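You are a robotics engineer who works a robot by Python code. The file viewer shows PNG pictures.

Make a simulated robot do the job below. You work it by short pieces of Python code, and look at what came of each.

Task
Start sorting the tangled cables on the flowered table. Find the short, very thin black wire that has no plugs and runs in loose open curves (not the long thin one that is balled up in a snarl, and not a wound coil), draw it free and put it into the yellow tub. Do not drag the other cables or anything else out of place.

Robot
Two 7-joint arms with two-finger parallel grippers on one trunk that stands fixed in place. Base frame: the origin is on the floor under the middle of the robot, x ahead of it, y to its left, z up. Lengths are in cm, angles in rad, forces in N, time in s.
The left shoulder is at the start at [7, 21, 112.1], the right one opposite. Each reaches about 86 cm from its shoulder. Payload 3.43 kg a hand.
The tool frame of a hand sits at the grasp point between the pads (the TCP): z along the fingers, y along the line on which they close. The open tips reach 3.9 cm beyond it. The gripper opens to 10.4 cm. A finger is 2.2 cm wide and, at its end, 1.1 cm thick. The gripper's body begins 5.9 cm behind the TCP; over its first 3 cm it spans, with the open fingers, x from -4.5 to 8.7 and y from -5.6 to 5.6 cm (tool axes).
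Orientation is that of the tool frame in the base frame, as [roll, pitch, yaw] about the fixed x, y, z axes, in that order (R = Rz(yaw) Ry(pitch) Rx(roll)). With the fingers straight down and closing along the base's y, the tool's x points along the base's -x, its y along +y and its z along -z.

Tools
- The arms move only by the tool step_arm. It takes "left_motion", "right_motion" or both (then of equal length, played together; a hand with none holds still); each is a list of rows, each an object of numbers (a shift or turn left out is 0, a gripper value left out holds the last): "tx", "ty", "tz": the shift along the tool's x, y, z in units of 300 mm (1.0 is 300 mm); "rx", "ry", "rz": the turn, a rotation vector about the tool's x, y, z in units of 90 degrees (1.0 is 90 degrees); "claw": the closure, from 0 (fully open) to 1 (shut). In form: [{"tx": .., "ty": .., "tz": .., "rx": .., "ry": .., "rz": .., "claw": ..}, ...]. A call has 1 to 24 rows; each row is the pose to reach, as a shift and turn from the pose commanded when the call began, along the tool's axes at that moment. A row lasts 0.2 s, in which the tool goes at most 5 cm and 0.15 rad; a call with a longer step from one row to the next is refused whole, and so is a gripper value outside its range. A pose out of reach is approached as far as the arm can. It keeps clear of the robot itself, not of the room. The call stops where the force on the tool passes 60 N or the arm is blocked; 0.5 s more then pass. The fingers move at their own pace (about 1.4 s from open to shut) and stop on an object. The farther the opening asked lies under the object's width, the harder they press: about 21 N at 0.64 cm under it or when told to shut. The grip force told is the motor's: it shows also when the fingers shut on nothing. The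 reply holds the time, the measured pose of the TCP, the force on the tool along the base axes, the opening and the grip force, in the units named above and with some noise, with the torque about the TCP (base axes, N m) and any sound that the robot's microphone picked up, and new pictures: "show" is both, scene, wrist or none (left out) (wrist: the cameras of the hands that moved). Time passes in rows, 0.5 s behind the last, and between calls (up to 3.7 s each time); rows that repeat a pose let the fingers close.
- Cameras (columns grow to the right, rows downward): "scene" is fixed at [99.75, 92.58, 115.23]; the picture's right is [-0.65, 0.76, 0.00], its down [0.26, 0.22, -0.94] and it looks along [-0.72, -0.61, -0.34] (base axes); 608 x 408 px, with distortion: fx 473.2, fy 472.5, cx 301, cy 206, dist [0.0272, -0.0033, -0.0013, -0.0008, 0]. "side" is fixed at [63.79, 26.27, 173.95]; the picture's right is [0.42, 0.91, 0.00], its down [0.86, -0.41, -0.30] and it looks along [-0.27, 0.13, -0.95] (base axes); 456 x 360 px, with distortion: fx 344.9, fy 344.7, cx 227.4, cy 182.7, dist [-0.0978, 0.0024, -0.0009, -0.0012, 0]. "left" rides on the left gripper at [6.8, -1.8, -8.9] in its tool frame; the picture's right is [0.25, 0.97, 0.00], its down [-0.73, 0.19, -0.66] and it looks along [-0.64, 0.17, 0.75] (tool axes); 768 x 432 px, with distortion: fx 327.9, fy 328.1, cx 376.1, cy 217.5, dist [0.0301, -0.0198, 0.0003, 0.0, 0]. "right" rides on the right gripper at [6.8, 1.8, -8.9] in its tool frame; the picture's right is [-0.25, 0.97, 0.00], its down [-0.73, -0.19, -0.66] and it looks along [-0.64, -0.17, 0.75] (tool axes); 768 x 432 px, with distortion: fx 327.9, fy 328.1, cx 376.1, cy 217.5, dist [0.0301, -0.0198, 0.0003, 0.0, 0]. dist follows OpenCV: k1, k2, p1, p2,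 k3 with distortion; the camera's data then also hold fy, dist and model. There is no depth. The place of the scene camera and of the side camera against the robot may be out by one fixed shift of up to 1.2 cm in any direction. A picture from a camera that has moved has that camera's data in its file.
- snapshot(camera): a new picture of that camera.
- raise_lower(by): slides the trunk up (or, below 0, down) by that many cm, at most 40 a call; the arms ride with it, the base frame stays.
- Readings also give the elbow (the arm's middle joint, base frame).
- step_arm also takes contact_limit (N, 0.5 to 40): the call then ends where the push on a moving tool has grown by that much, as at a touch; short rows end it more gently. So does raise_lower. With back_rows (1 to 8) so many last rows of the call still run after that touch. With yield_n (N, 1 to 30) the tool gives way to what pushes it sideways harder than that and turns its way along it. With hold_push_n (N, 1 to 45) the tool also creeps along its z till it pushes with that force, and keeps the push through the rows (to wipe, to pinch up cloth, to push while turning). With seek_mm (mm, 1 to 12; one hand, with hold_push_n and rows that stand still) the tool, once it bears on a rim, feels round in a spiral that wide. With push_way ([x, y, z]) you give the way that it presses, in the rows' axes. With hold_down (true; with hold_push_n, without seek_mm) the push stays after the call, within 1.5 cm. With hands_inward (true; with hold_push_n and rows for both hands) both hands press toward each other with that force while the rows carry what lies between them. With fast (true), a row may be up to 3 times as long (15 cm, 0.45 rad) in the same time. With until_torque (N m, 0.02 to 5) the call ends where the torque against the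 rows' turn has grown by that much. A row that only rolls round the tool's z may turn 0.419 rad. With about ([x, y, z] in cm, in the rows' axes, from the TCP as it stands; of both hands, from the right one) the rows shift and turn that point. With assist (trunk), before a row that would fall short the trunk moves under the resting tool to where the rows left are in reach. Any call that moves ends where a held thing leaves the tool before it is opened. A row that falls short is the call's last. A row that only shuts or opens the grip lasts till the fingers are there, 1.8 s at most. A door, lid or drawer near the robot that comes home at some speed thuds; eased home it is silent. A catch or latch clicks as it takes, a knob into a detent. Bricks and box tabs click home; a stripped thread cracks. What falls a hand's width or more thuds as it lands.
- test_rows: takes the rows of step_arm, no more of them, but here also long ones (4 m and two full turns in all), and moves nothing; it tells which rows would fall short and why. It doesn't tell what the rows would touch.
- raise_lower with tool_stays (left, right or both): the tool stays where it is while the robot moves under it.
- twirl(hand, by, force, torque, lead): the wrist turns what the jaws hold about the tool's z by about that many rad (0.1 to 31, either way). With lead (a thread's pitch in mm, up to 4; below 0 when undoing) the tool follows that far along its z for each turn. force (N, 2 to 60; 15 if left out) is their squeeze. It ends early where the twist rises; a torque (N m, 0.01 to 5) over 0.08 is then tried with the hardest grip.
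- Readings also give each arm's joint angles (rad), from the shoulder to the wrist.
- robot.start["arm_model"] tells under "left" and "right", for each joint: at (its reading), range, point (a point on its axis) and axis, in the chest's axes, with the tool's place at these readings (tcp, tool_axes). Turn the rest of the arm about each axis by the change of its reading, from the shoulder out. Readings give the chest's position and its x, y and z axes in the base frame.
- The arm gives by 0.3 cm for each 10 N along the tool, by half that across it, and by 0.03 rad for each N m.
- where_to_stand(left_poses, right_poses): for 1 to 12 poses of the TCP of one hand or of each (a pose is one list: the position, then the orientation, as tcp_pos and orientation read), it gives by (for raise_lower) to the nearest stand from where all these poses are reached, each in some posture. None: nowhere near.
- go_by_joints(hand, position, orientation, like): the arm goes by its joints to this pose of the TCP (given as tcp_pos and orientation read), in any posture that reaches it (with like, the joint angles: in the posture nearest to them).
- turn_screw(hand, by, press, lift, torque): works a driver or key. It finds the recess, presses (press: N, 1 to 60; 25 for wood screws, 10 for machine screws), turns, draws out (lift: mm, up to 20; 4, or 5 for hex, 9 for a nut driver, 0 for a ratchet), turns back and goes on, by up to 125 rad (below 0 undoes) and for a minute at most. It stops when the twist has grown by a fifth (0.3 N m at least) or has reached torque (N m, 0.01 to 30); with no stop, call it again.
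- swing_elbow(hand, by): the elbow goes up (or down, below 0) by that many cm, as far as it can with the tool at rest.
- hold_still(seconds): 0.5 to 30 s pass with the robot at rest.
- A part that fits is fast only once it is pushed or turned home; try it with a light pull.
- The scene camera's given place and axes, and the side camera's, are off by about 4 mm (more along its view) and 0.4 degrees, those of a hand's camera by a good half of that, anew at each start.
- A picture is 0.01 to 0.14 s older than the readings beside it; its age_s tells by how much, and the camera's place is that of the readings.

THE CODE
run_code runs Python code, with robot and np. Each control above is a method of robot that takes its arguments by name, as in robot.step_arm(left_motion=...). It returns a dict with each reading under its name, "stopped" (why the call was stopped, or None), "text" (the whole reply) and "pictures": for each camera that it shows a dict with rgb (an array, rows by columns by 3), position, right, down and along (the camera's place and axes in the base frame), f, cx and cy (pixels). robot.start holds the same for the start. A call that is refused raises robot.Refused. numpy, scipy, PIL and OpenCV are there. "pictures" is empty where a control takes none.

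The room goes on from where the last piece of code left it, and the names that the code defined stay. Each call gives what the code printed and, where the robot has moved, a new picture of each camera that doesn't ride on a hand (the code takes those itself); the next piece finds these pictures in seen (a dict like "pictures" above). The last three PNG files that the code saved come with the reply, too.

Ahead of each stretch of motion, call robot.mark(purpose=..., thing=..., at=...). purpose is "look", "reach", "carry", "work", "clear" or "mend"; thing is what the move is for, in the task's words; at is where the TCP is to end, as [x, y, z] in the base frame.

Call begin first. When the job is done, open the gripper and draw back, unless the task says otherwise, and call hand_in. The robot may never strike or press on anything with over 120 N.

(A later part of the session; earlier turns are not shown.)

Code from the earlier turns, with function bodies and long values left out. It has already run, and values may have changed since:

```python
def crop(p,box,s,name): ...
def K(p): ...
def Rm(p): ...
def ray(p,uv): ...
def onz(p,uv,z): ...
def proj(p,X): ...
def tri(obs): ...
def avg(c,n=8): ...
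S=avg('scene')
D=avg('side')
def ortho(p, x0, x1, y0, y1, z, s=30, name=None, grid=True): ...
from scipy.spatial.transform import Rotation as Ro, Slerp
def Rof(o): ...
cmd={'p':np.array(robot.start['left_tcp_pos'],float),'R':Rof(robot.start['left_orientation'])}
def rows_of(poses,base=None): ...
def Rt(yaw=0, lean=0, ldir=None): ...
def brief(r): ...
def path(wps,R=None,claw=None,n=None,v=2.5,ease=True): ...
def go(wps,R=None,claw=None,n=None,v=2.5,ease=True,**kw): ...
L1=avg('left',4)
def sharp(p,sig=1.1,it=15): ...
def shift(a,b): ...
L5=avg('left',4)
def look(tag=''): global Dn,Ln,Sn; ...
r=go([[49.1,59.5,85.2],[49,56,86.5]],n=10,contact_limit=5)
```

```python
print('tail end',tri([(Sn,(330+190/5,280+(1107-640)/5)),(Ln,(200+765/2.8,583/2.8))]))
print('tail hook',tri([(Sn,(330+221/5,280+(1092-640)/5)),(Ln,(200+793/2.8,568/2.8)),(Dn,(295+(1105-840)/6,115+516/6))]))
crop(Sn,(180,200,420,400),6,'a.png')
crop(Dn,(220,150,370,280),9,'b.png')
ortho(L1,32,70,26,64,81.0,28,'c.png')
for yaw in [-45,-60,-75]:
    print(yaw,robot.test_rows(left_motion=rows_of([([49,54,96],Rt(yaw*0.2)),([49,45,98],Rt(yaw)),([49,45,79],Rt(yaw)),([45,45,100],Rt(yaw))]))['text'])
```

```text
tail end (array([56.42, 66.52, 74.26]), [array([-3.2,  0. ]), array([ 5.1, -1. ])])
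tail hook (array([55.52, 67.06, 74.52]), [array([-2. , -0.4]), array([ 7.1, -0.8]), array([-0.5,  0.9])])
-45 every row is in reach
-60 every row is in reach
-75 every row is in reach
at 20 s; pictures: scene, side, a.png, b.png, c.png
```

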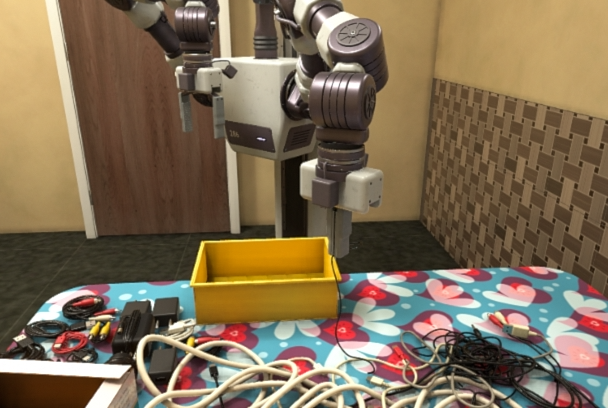

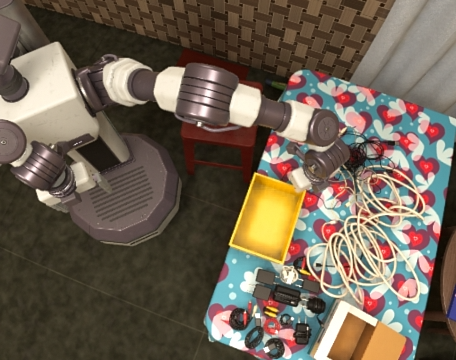

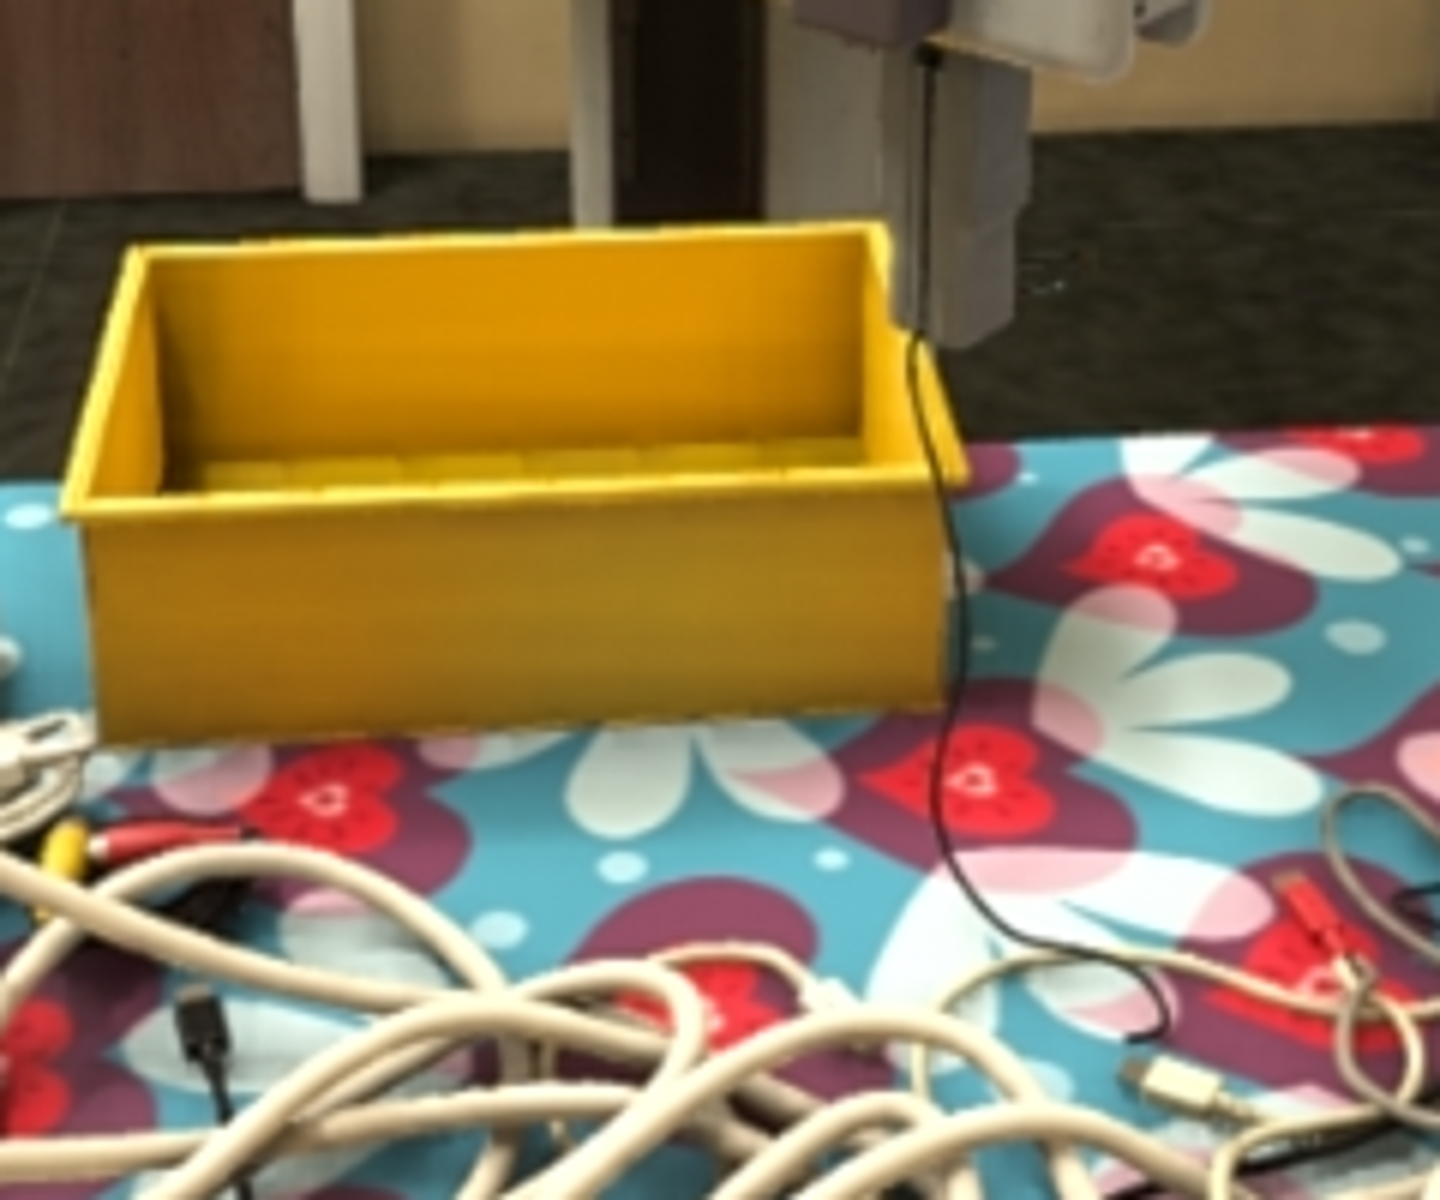

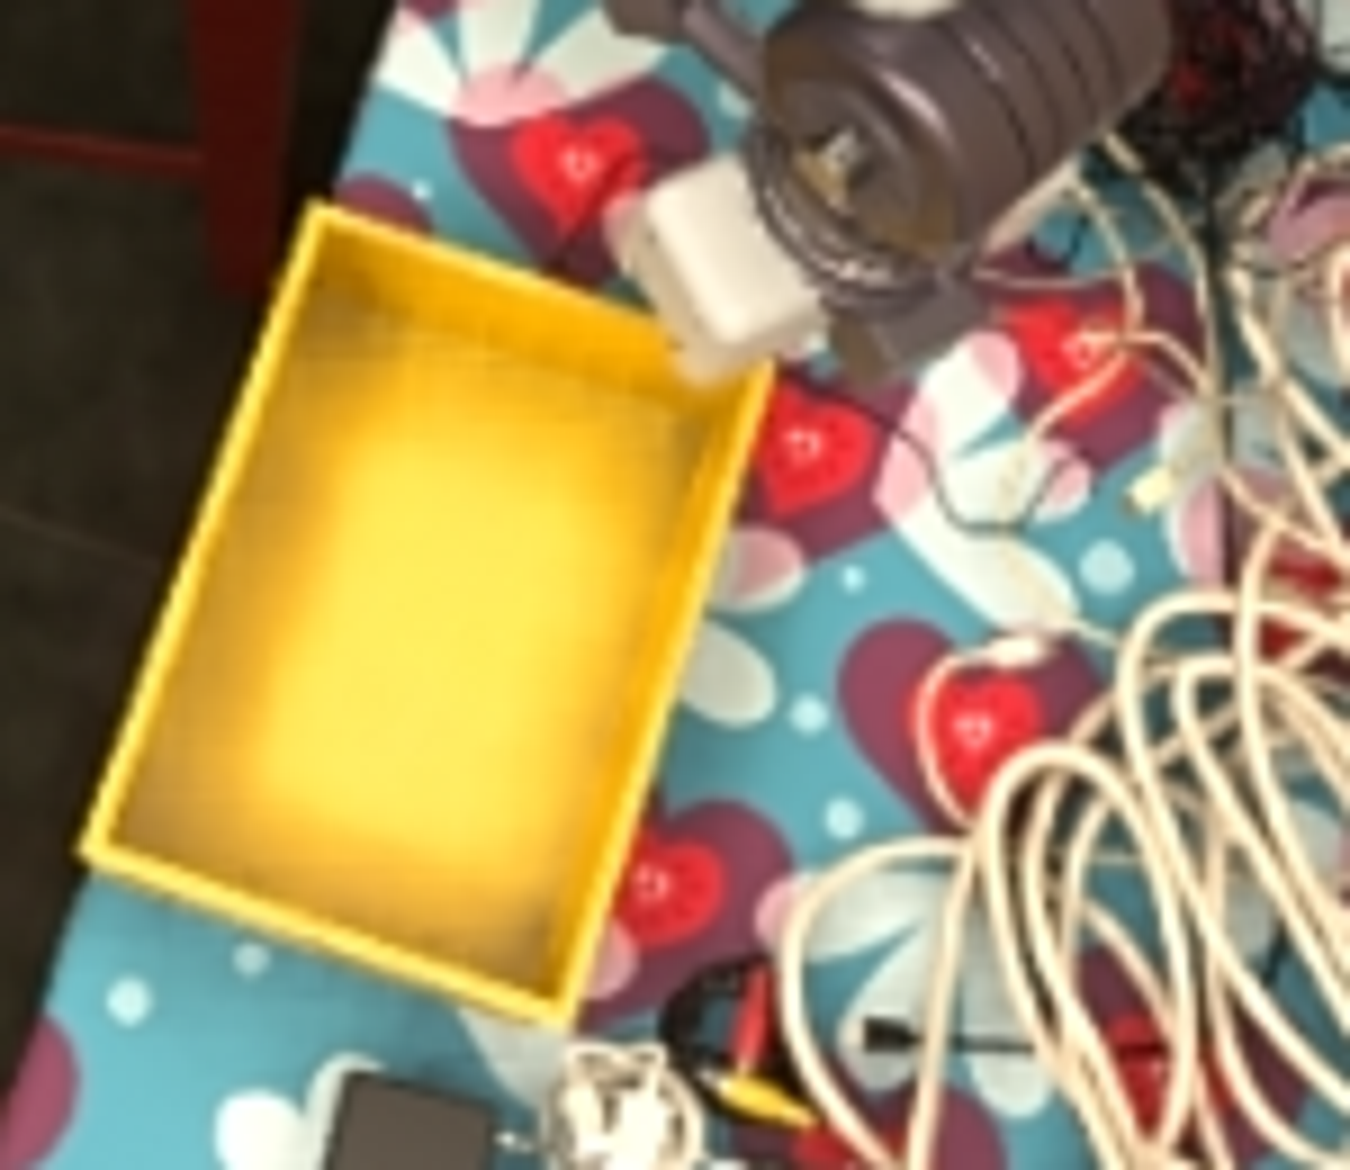

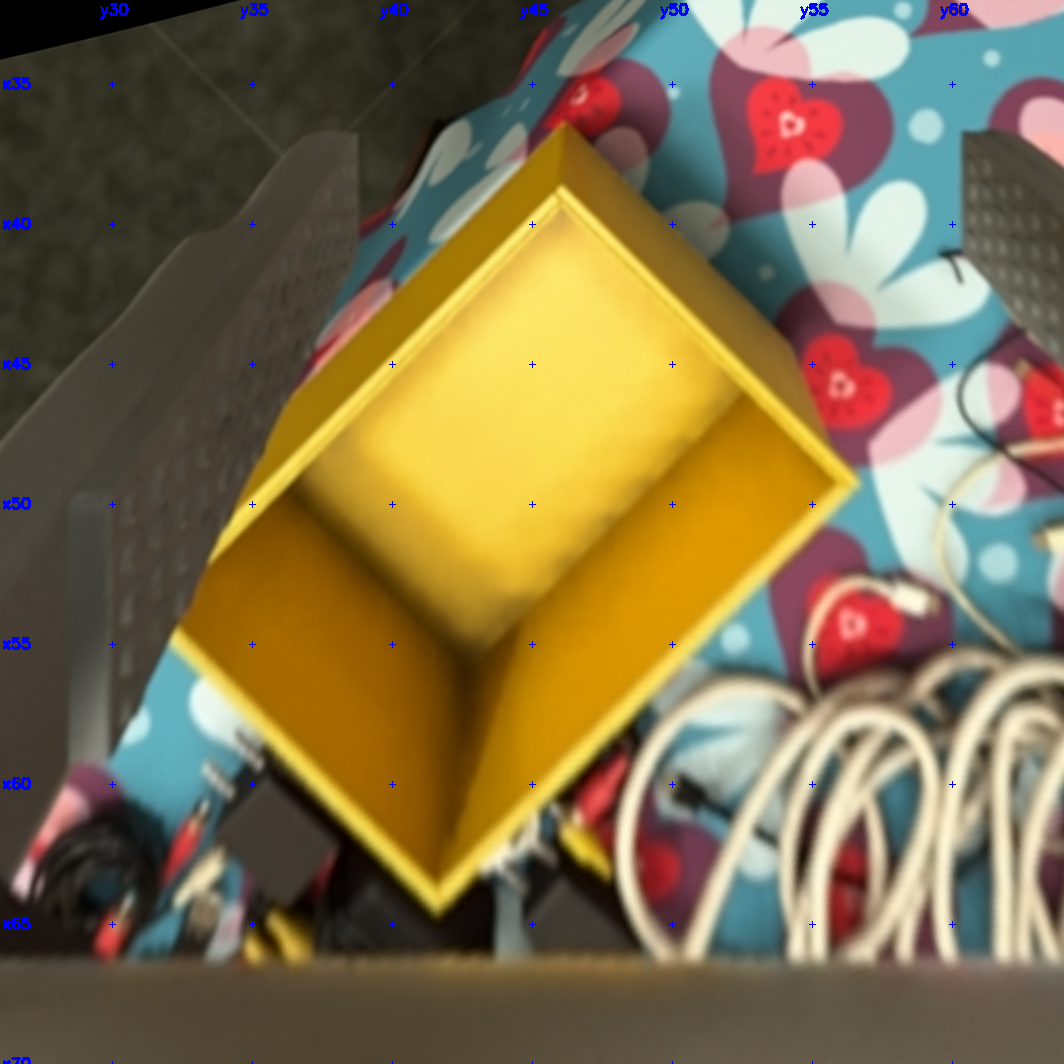

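```python
robot.mark(purpose='carry',thing='short thin black wire',at=[49,47.5,100])
ps=path([[49.3,55.8,94],[49.2,53.5,99],[49,47.5,100]],n=20)
out=[]
for i,(p,R,c) in enumerate(ps):
    u=np.clip((i+1-6)/14,0,1); u=0.4*u+0.6*(3*u*u-2*u**3)
    out.append((p,Ro.from_euler('z',-65*u,degrees=True)*cmd['R']))
t=robot.test_rows(left_motion=rows_of(out))['text'];print(t)
if t.startswith('every'):
    r=robot.step_arm(left_motion=rows_of(out));brief(r)
    cmd['p'],cmd['R']=np.array(out[-1][0]),out[-1][1]
    Ln=avg('left',5);Sn=avg('scene',5);Dn=avg('side',6)
    crop((255*(Sn['rgb']/255.)**0.6).astype(np.uint8),(160,110,400,340),5,'a.png')
    crop(Dn,(210,150,360,290),8,'b.png')
    crop(Ln,(0,0,768,432),2,'c.png')
```

```text
every row is in reach
{'stopped': None, 'time_s': 24.3, 'left_tcp_pos': [48.76, 47.45, 99.78], 'left_orientation': [3.137, -0.002, 2.013], 'left_wrist_force': [0.4, 0.0, 0.4], 'left_ft_torque': [-0.01, 0.0, 0.0], 'left_grip_width': 0.04, 'left_grip_force': 20.8, 'left_joint angles': [2.443, 0.155, 2.075, 1.283, 1.211, 0.998, 2.183], 'chest position': [0.34, 0.25, 99.89]}
at 25 s; pictures: scene, side, a.png, b.png, c.png
```

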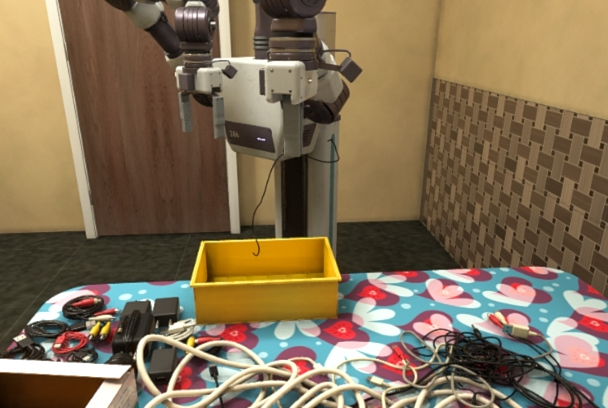

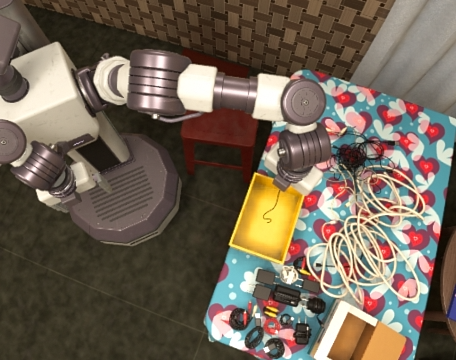

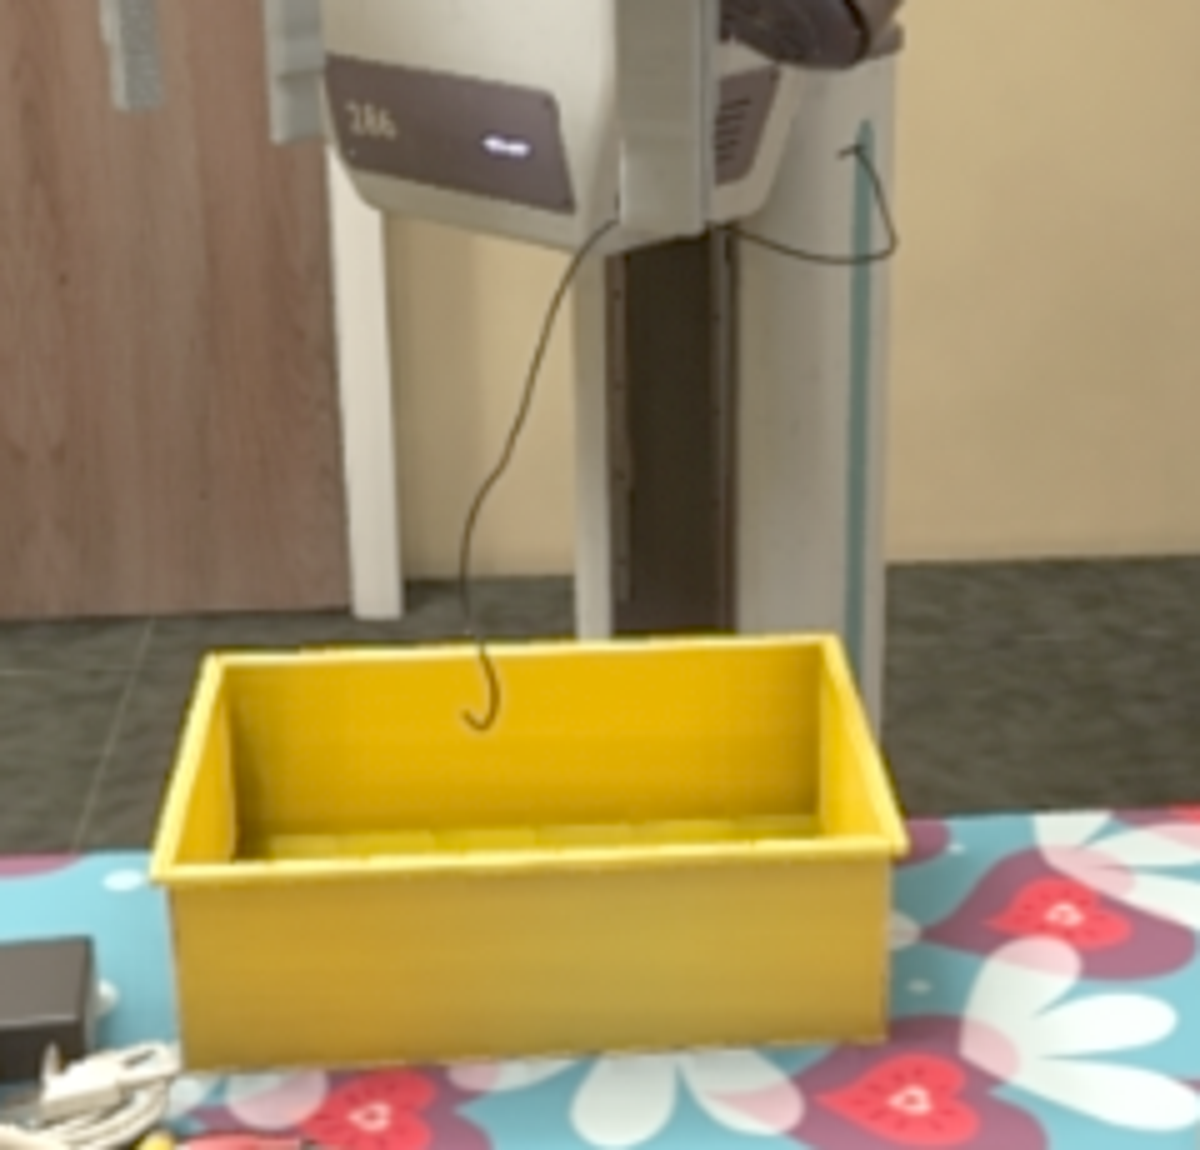

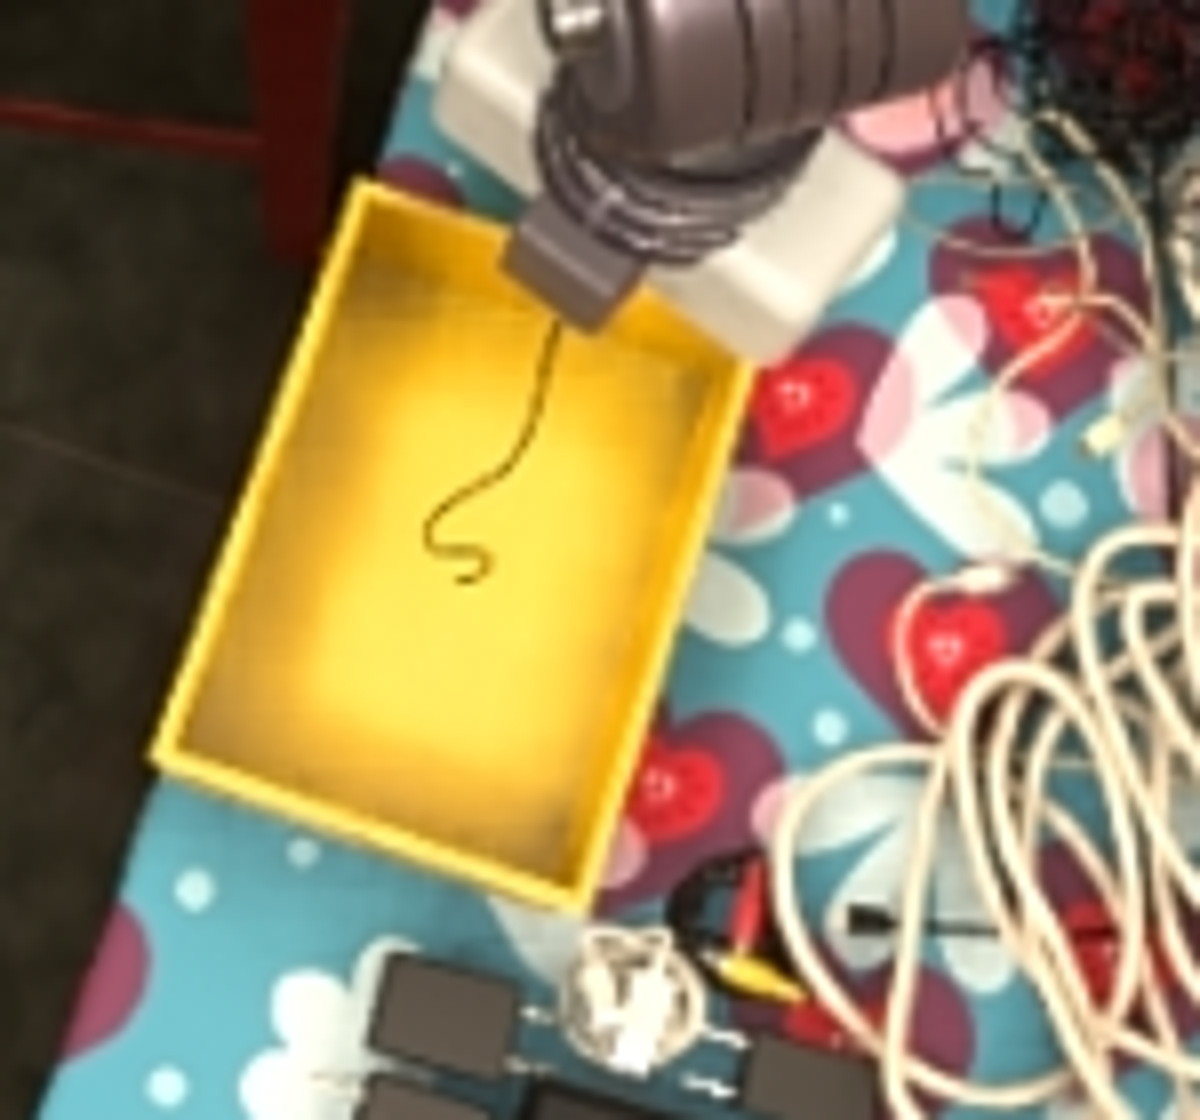

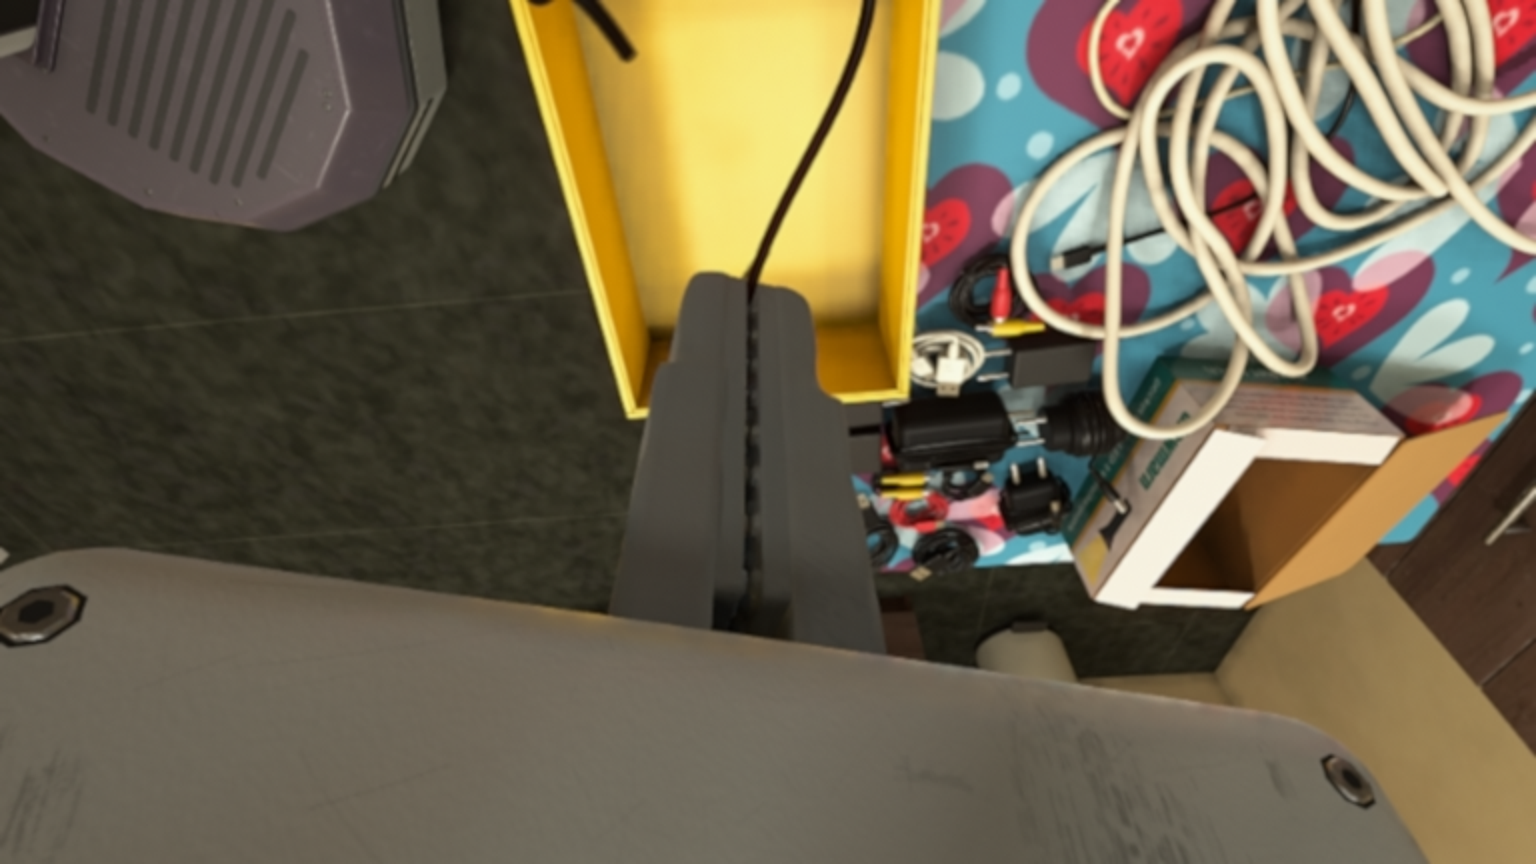

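```python
print('tail end',tri([(Sn,(160+465/5,110+714/5)),(Dn,(210+457/8,150+580/8))]))
print('short end',tri([(Sn,(160+839/5,110+153/5)),(Ln,(316,28))]))
robot.mark(purpose='carry',thing='short thin black wire',at=[49.9,44.0,78.6])
wps=[[54.3,44.6,92],[51.8,44.2,85],[49.9,44.0,78.6]]
t=robot.test_rows(left_motion=rows_of(path(wps,n=20)))['text'];print(t)
if t.startswith('every'):
    r=go(wps,n=20)
    Ln=avg('left',5);Sn=avg('scene',5);Dn=avg('side',6)
    crop((255*(Sn['rgb']/255.)**0.6).astype(np.uint8),(170,180,380,340),6,'a.png')
    crop(Dn,(210,150,360,290),8,'b.png')
    crop(Ln,(0,0,768,432),2,'c.png')
```

```text
tail end (array([52.94, 43.08, 82.86]), [array([ 0.9, -0.2]), array([-0.1,  0.5])])
short end (array([ 44.33,  50.73, 100.43]), [array([0., 0.]), array([0. , 0.2])])
every row is in reach
{'stopped': None, 'time_s': 29.6, 'left_tcp_pos': [49.88, 43.99, 78.51], 'left_orientation': [3.138, -0.002, 2.015], 'left_wrist_force': [1.3, 0.4, -0.9], 'left_ft_torque': [-0.04, -0.02, -0.01], 'left_grip_width': 0.04, 'left_grip_force': 20.6, 'left_joint angles': [2.04, 0.017, 2.101, 1.604, 1.012, 0.445, 1.96], 'chest position': [0.37, 0.23, 99.89]}
at 30 s; pictures: scene, side, a.png, b.png, c.png
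```

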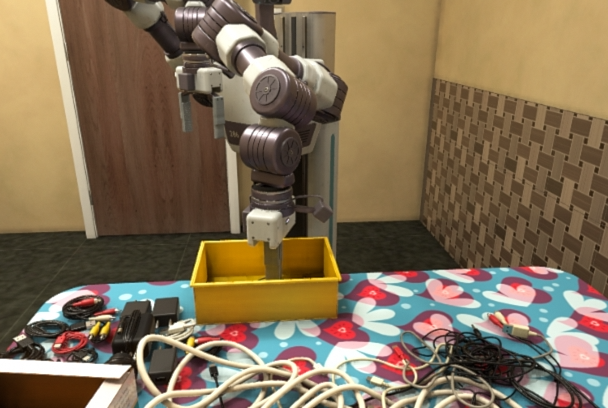

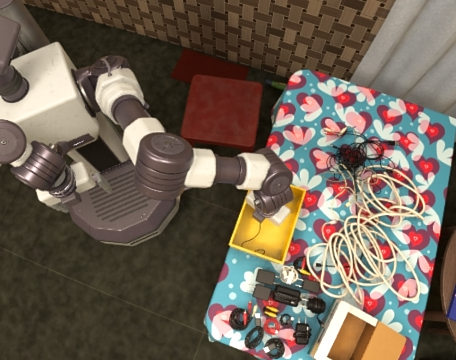

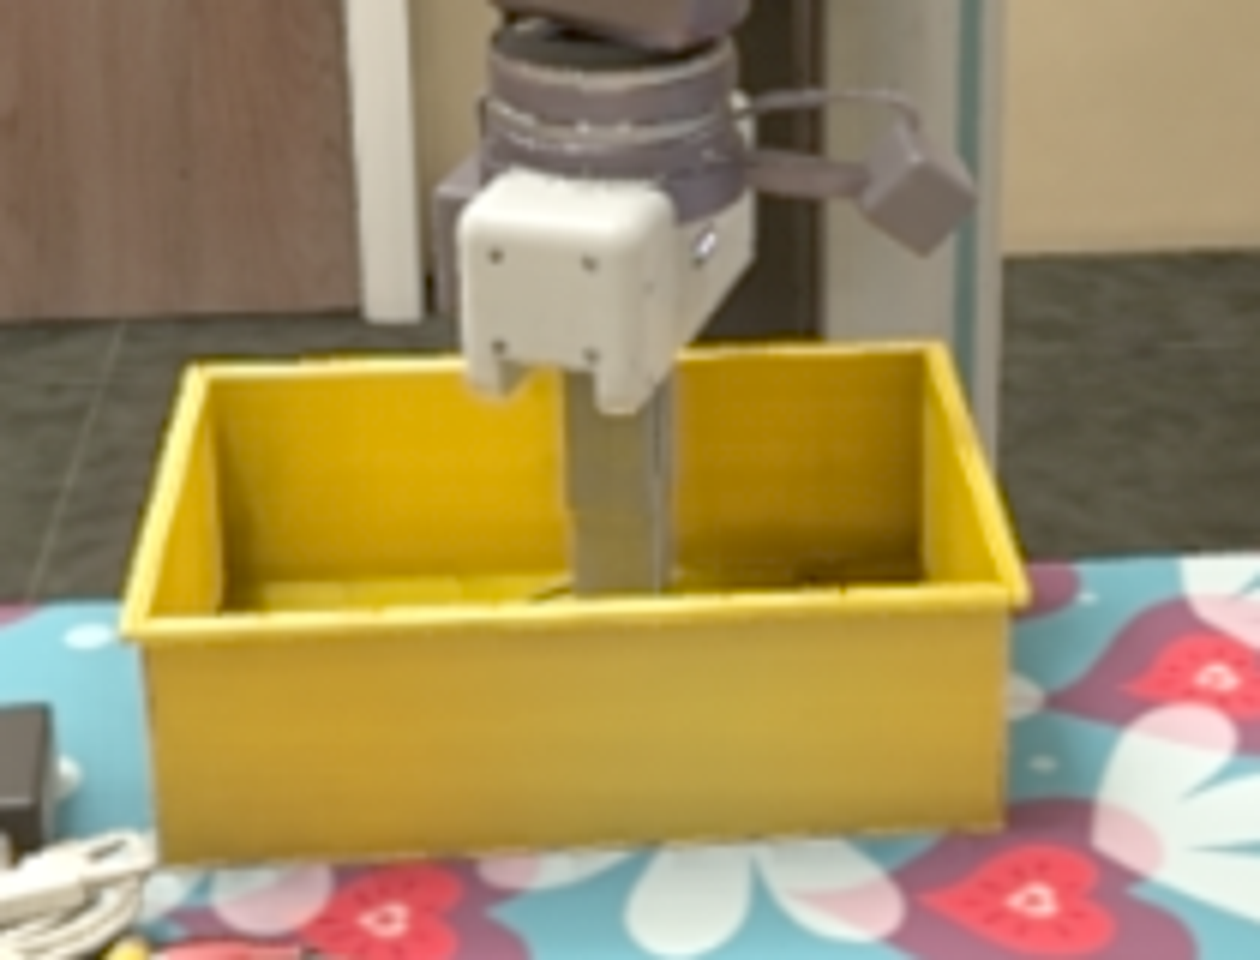

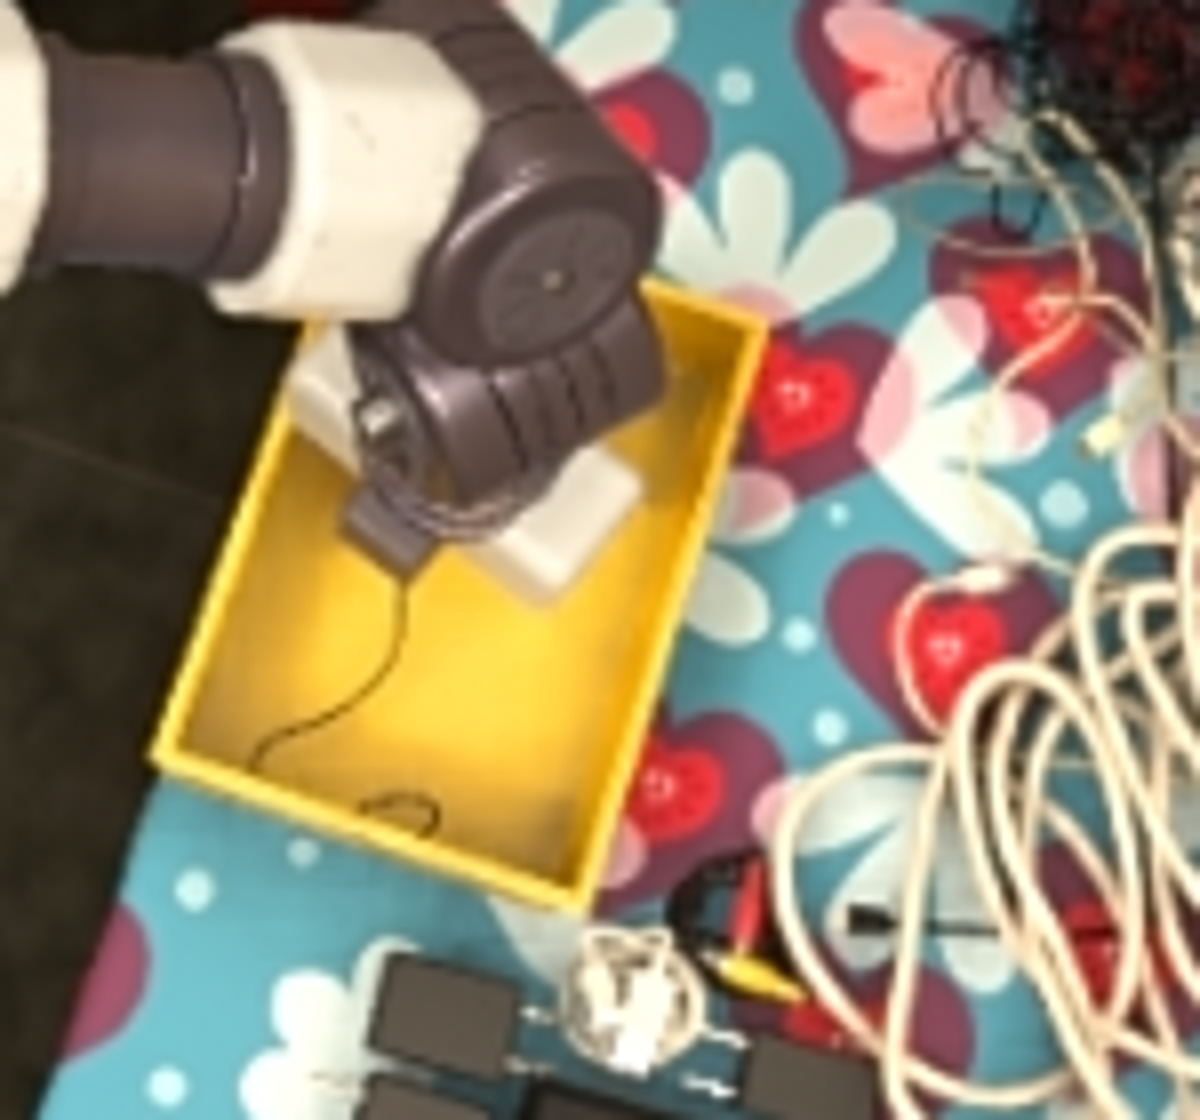

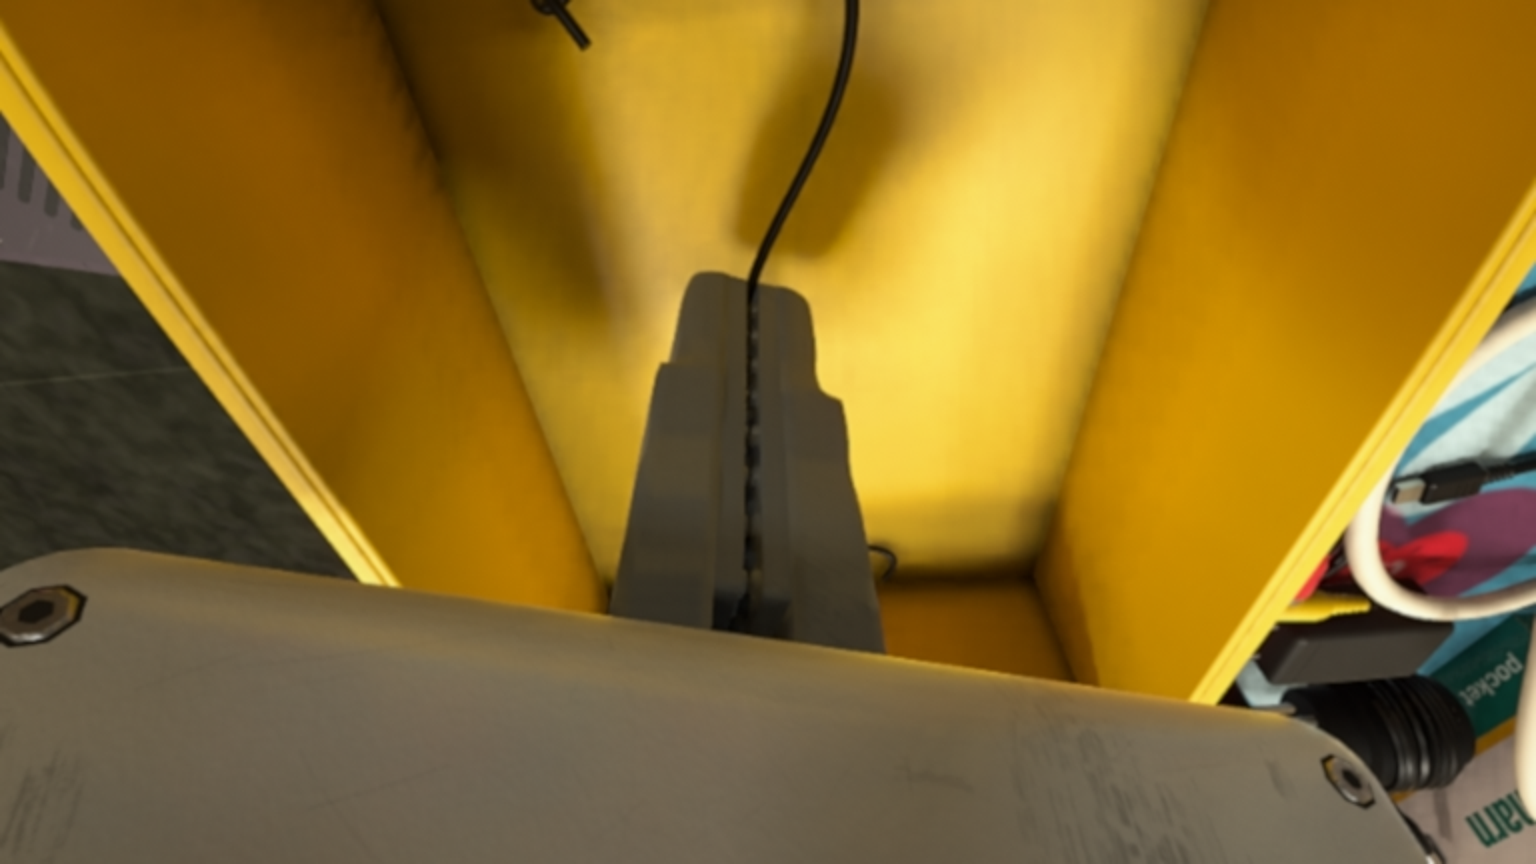

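```python
robot.mark(purpose='clear',thing='short thin black wire',at=[38,48,101])
r=robot.step_arm(left_motion=[{'claw':0.7}]);brief(r);cmd['claw']=0.7
Lr=avg('left',3);crop(Lr,(0,0,768,432),1.5,'a.png')
ps=path([[49.8,44.1,87],[46,45.5,96],[38,48,101]],n=14)
out=[];c=0.7
for p,R,_ in ps:
    if p[2]>87: c=max(0,c-0.14)
    out.append((p,R,c))
t=robot.test_rows(left_motion=rows_of(out))['text'];print(t)
if t.startswith('every'):
    r=robot.step_arm(left_motion=rows_of(out));brief(r);cmd['p']=np.array(out[-1][0]);cmd['claw']=0
Sn=avg('scene',6);Dn=avg('side',8)
bx=(200,110,440,360)
a=np.hstack([D['rgb'][bx[1]:bx[3],bx[0]:bx[2]],Dn['rgb'][bx[1]:bx[3],bx[0]:bx[2]]]);crop(a,(0,0,a.shape[1],a.shape[0]),4,'b.png')
bx=(0,225,608,408)
a=np.vstack([S['rgb'][bx[1]:bx[3],bx[0]:bx[2]],Sn['rgb'][bx[1]:bx[3],bx[0]:bx[2]]]);crop(a,(0,0,a.shape[1],a.shape[0]),2.8,'c.png')
```

```text
{'stopped': None, 'time_s': 30.7, 'left_tcp_pos': [49.88, 44.02, 78.51], 'left_orientation': [3.14, -0.001, 2.004], 'left_wrist_force': [-0.4, -0.3, 0.5], 'left_ft_torque': [-0.01, -0.02, 0.0], 'left_grip_width': 3.15, 'left_grip_force': 0.0, 'left_joint angles': [2.039, 0.019, 2.101, 1.602, 1.014, 0.447, 1.953], 'chest position': [0.37, 0.22, 99.89]}
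every row is in reach
{'stopped': None, 'time_s': 34.0, 'left_tcp_pos': [37.83, 47.89, 100.8], 'left_orientation': [3.136, 0.001, 2.007], 'left_wrist_force': [0.7, -0.4, -0.2], 'left_ft_torque': [0.02, 0.03, -0.01], 'left_grip_width': 10.39, 'left_grip_force': 0.0, 'left_joint angles': [2.498, 0.007, 1.738, 1.703, 1.223, 0.885, 1.778], 'chest position': [0.3, 0.24, 99.89]}
at 34 s; pictures: scene, side, a.png, b.png, c.png
```

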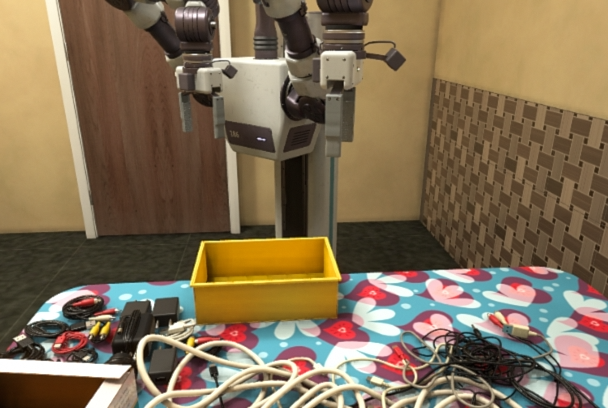

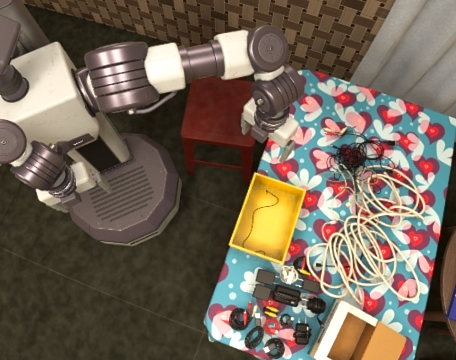

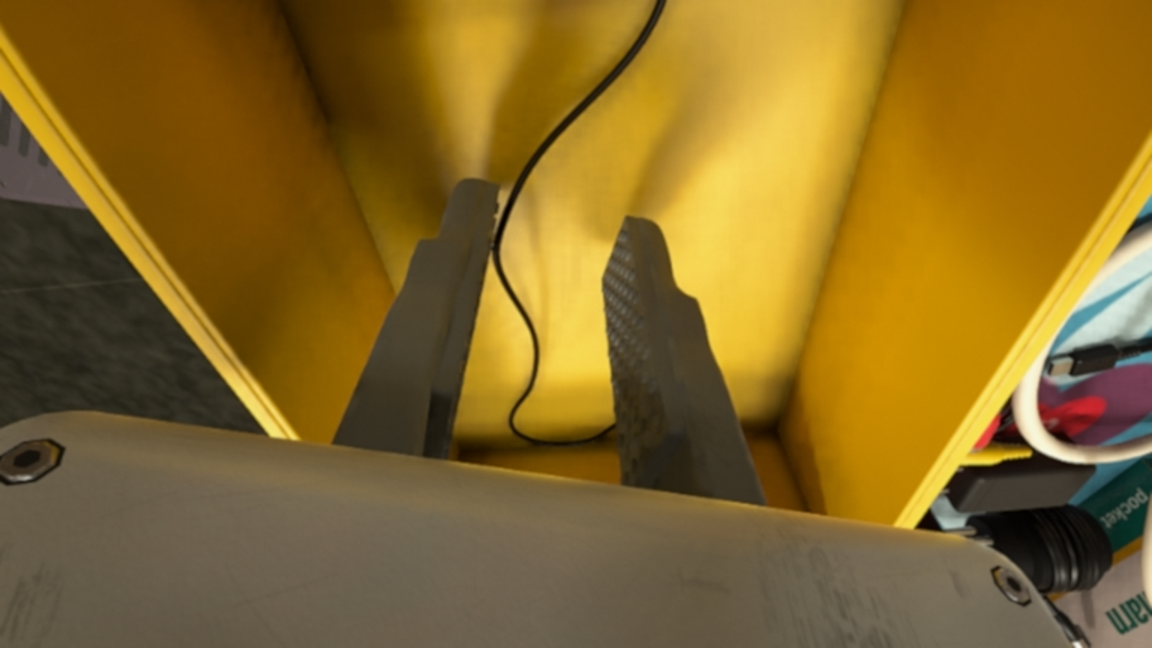

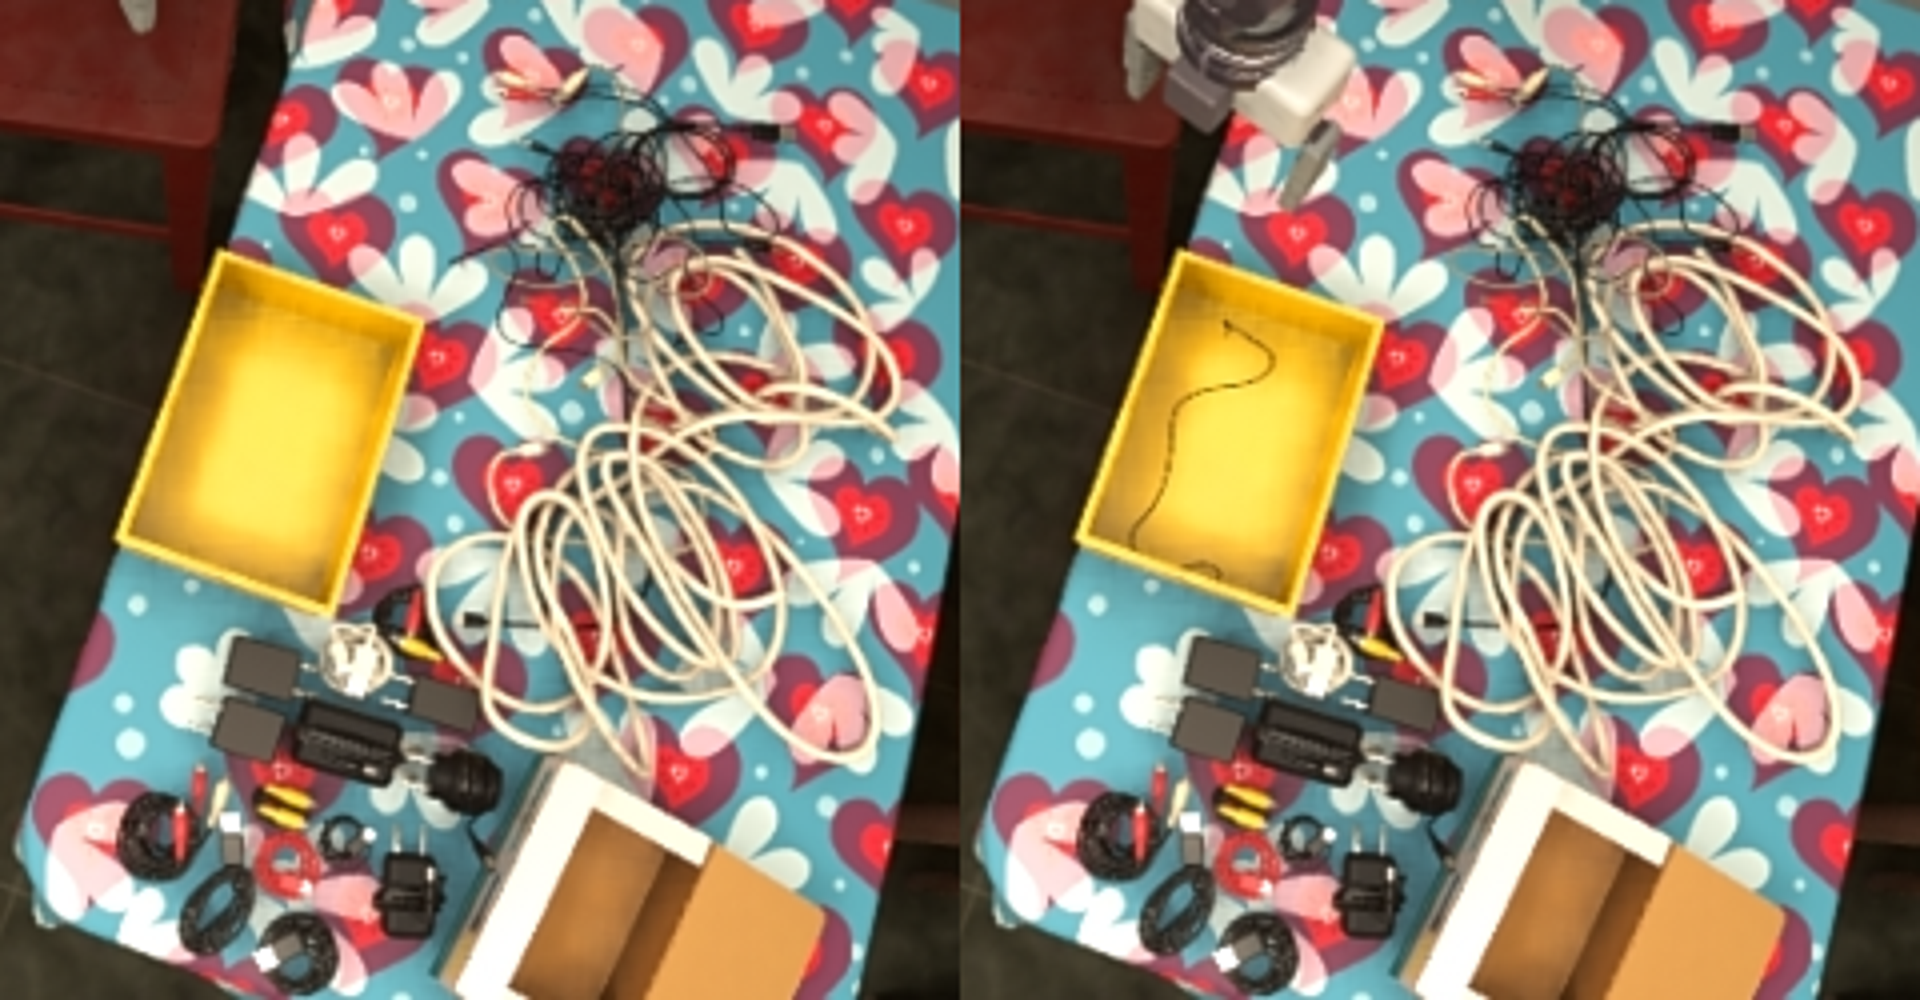

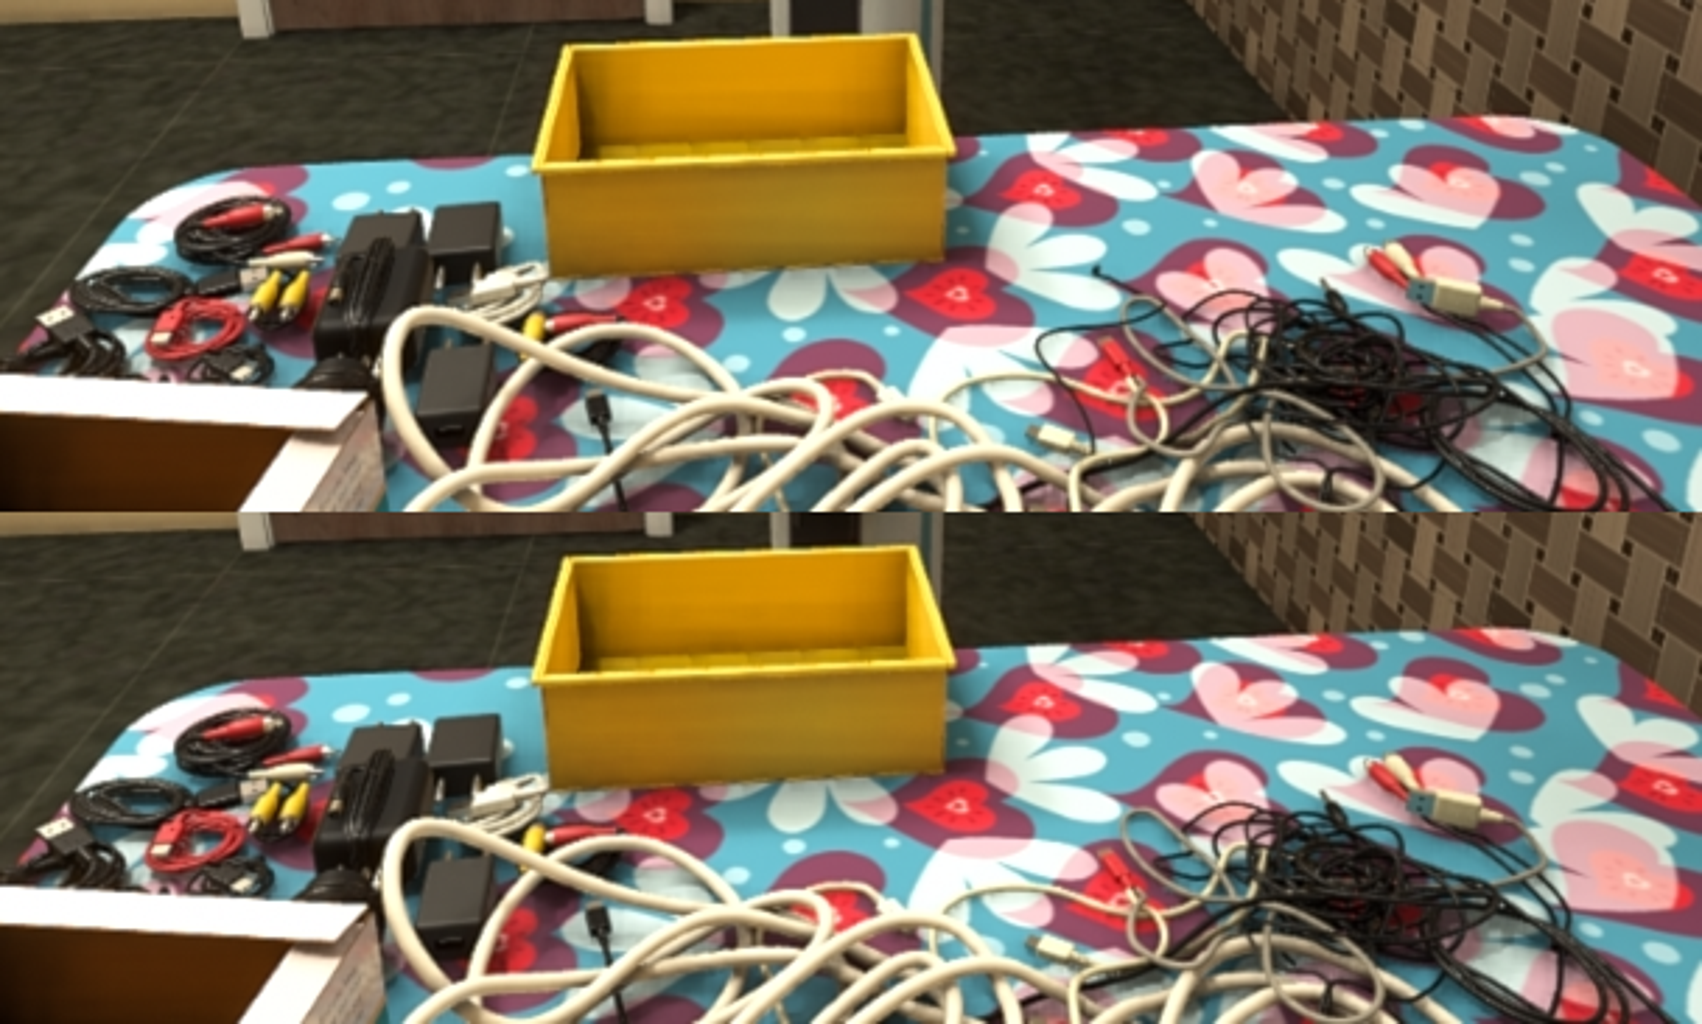

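Request:
hand_in()

```text
Handed in.
```

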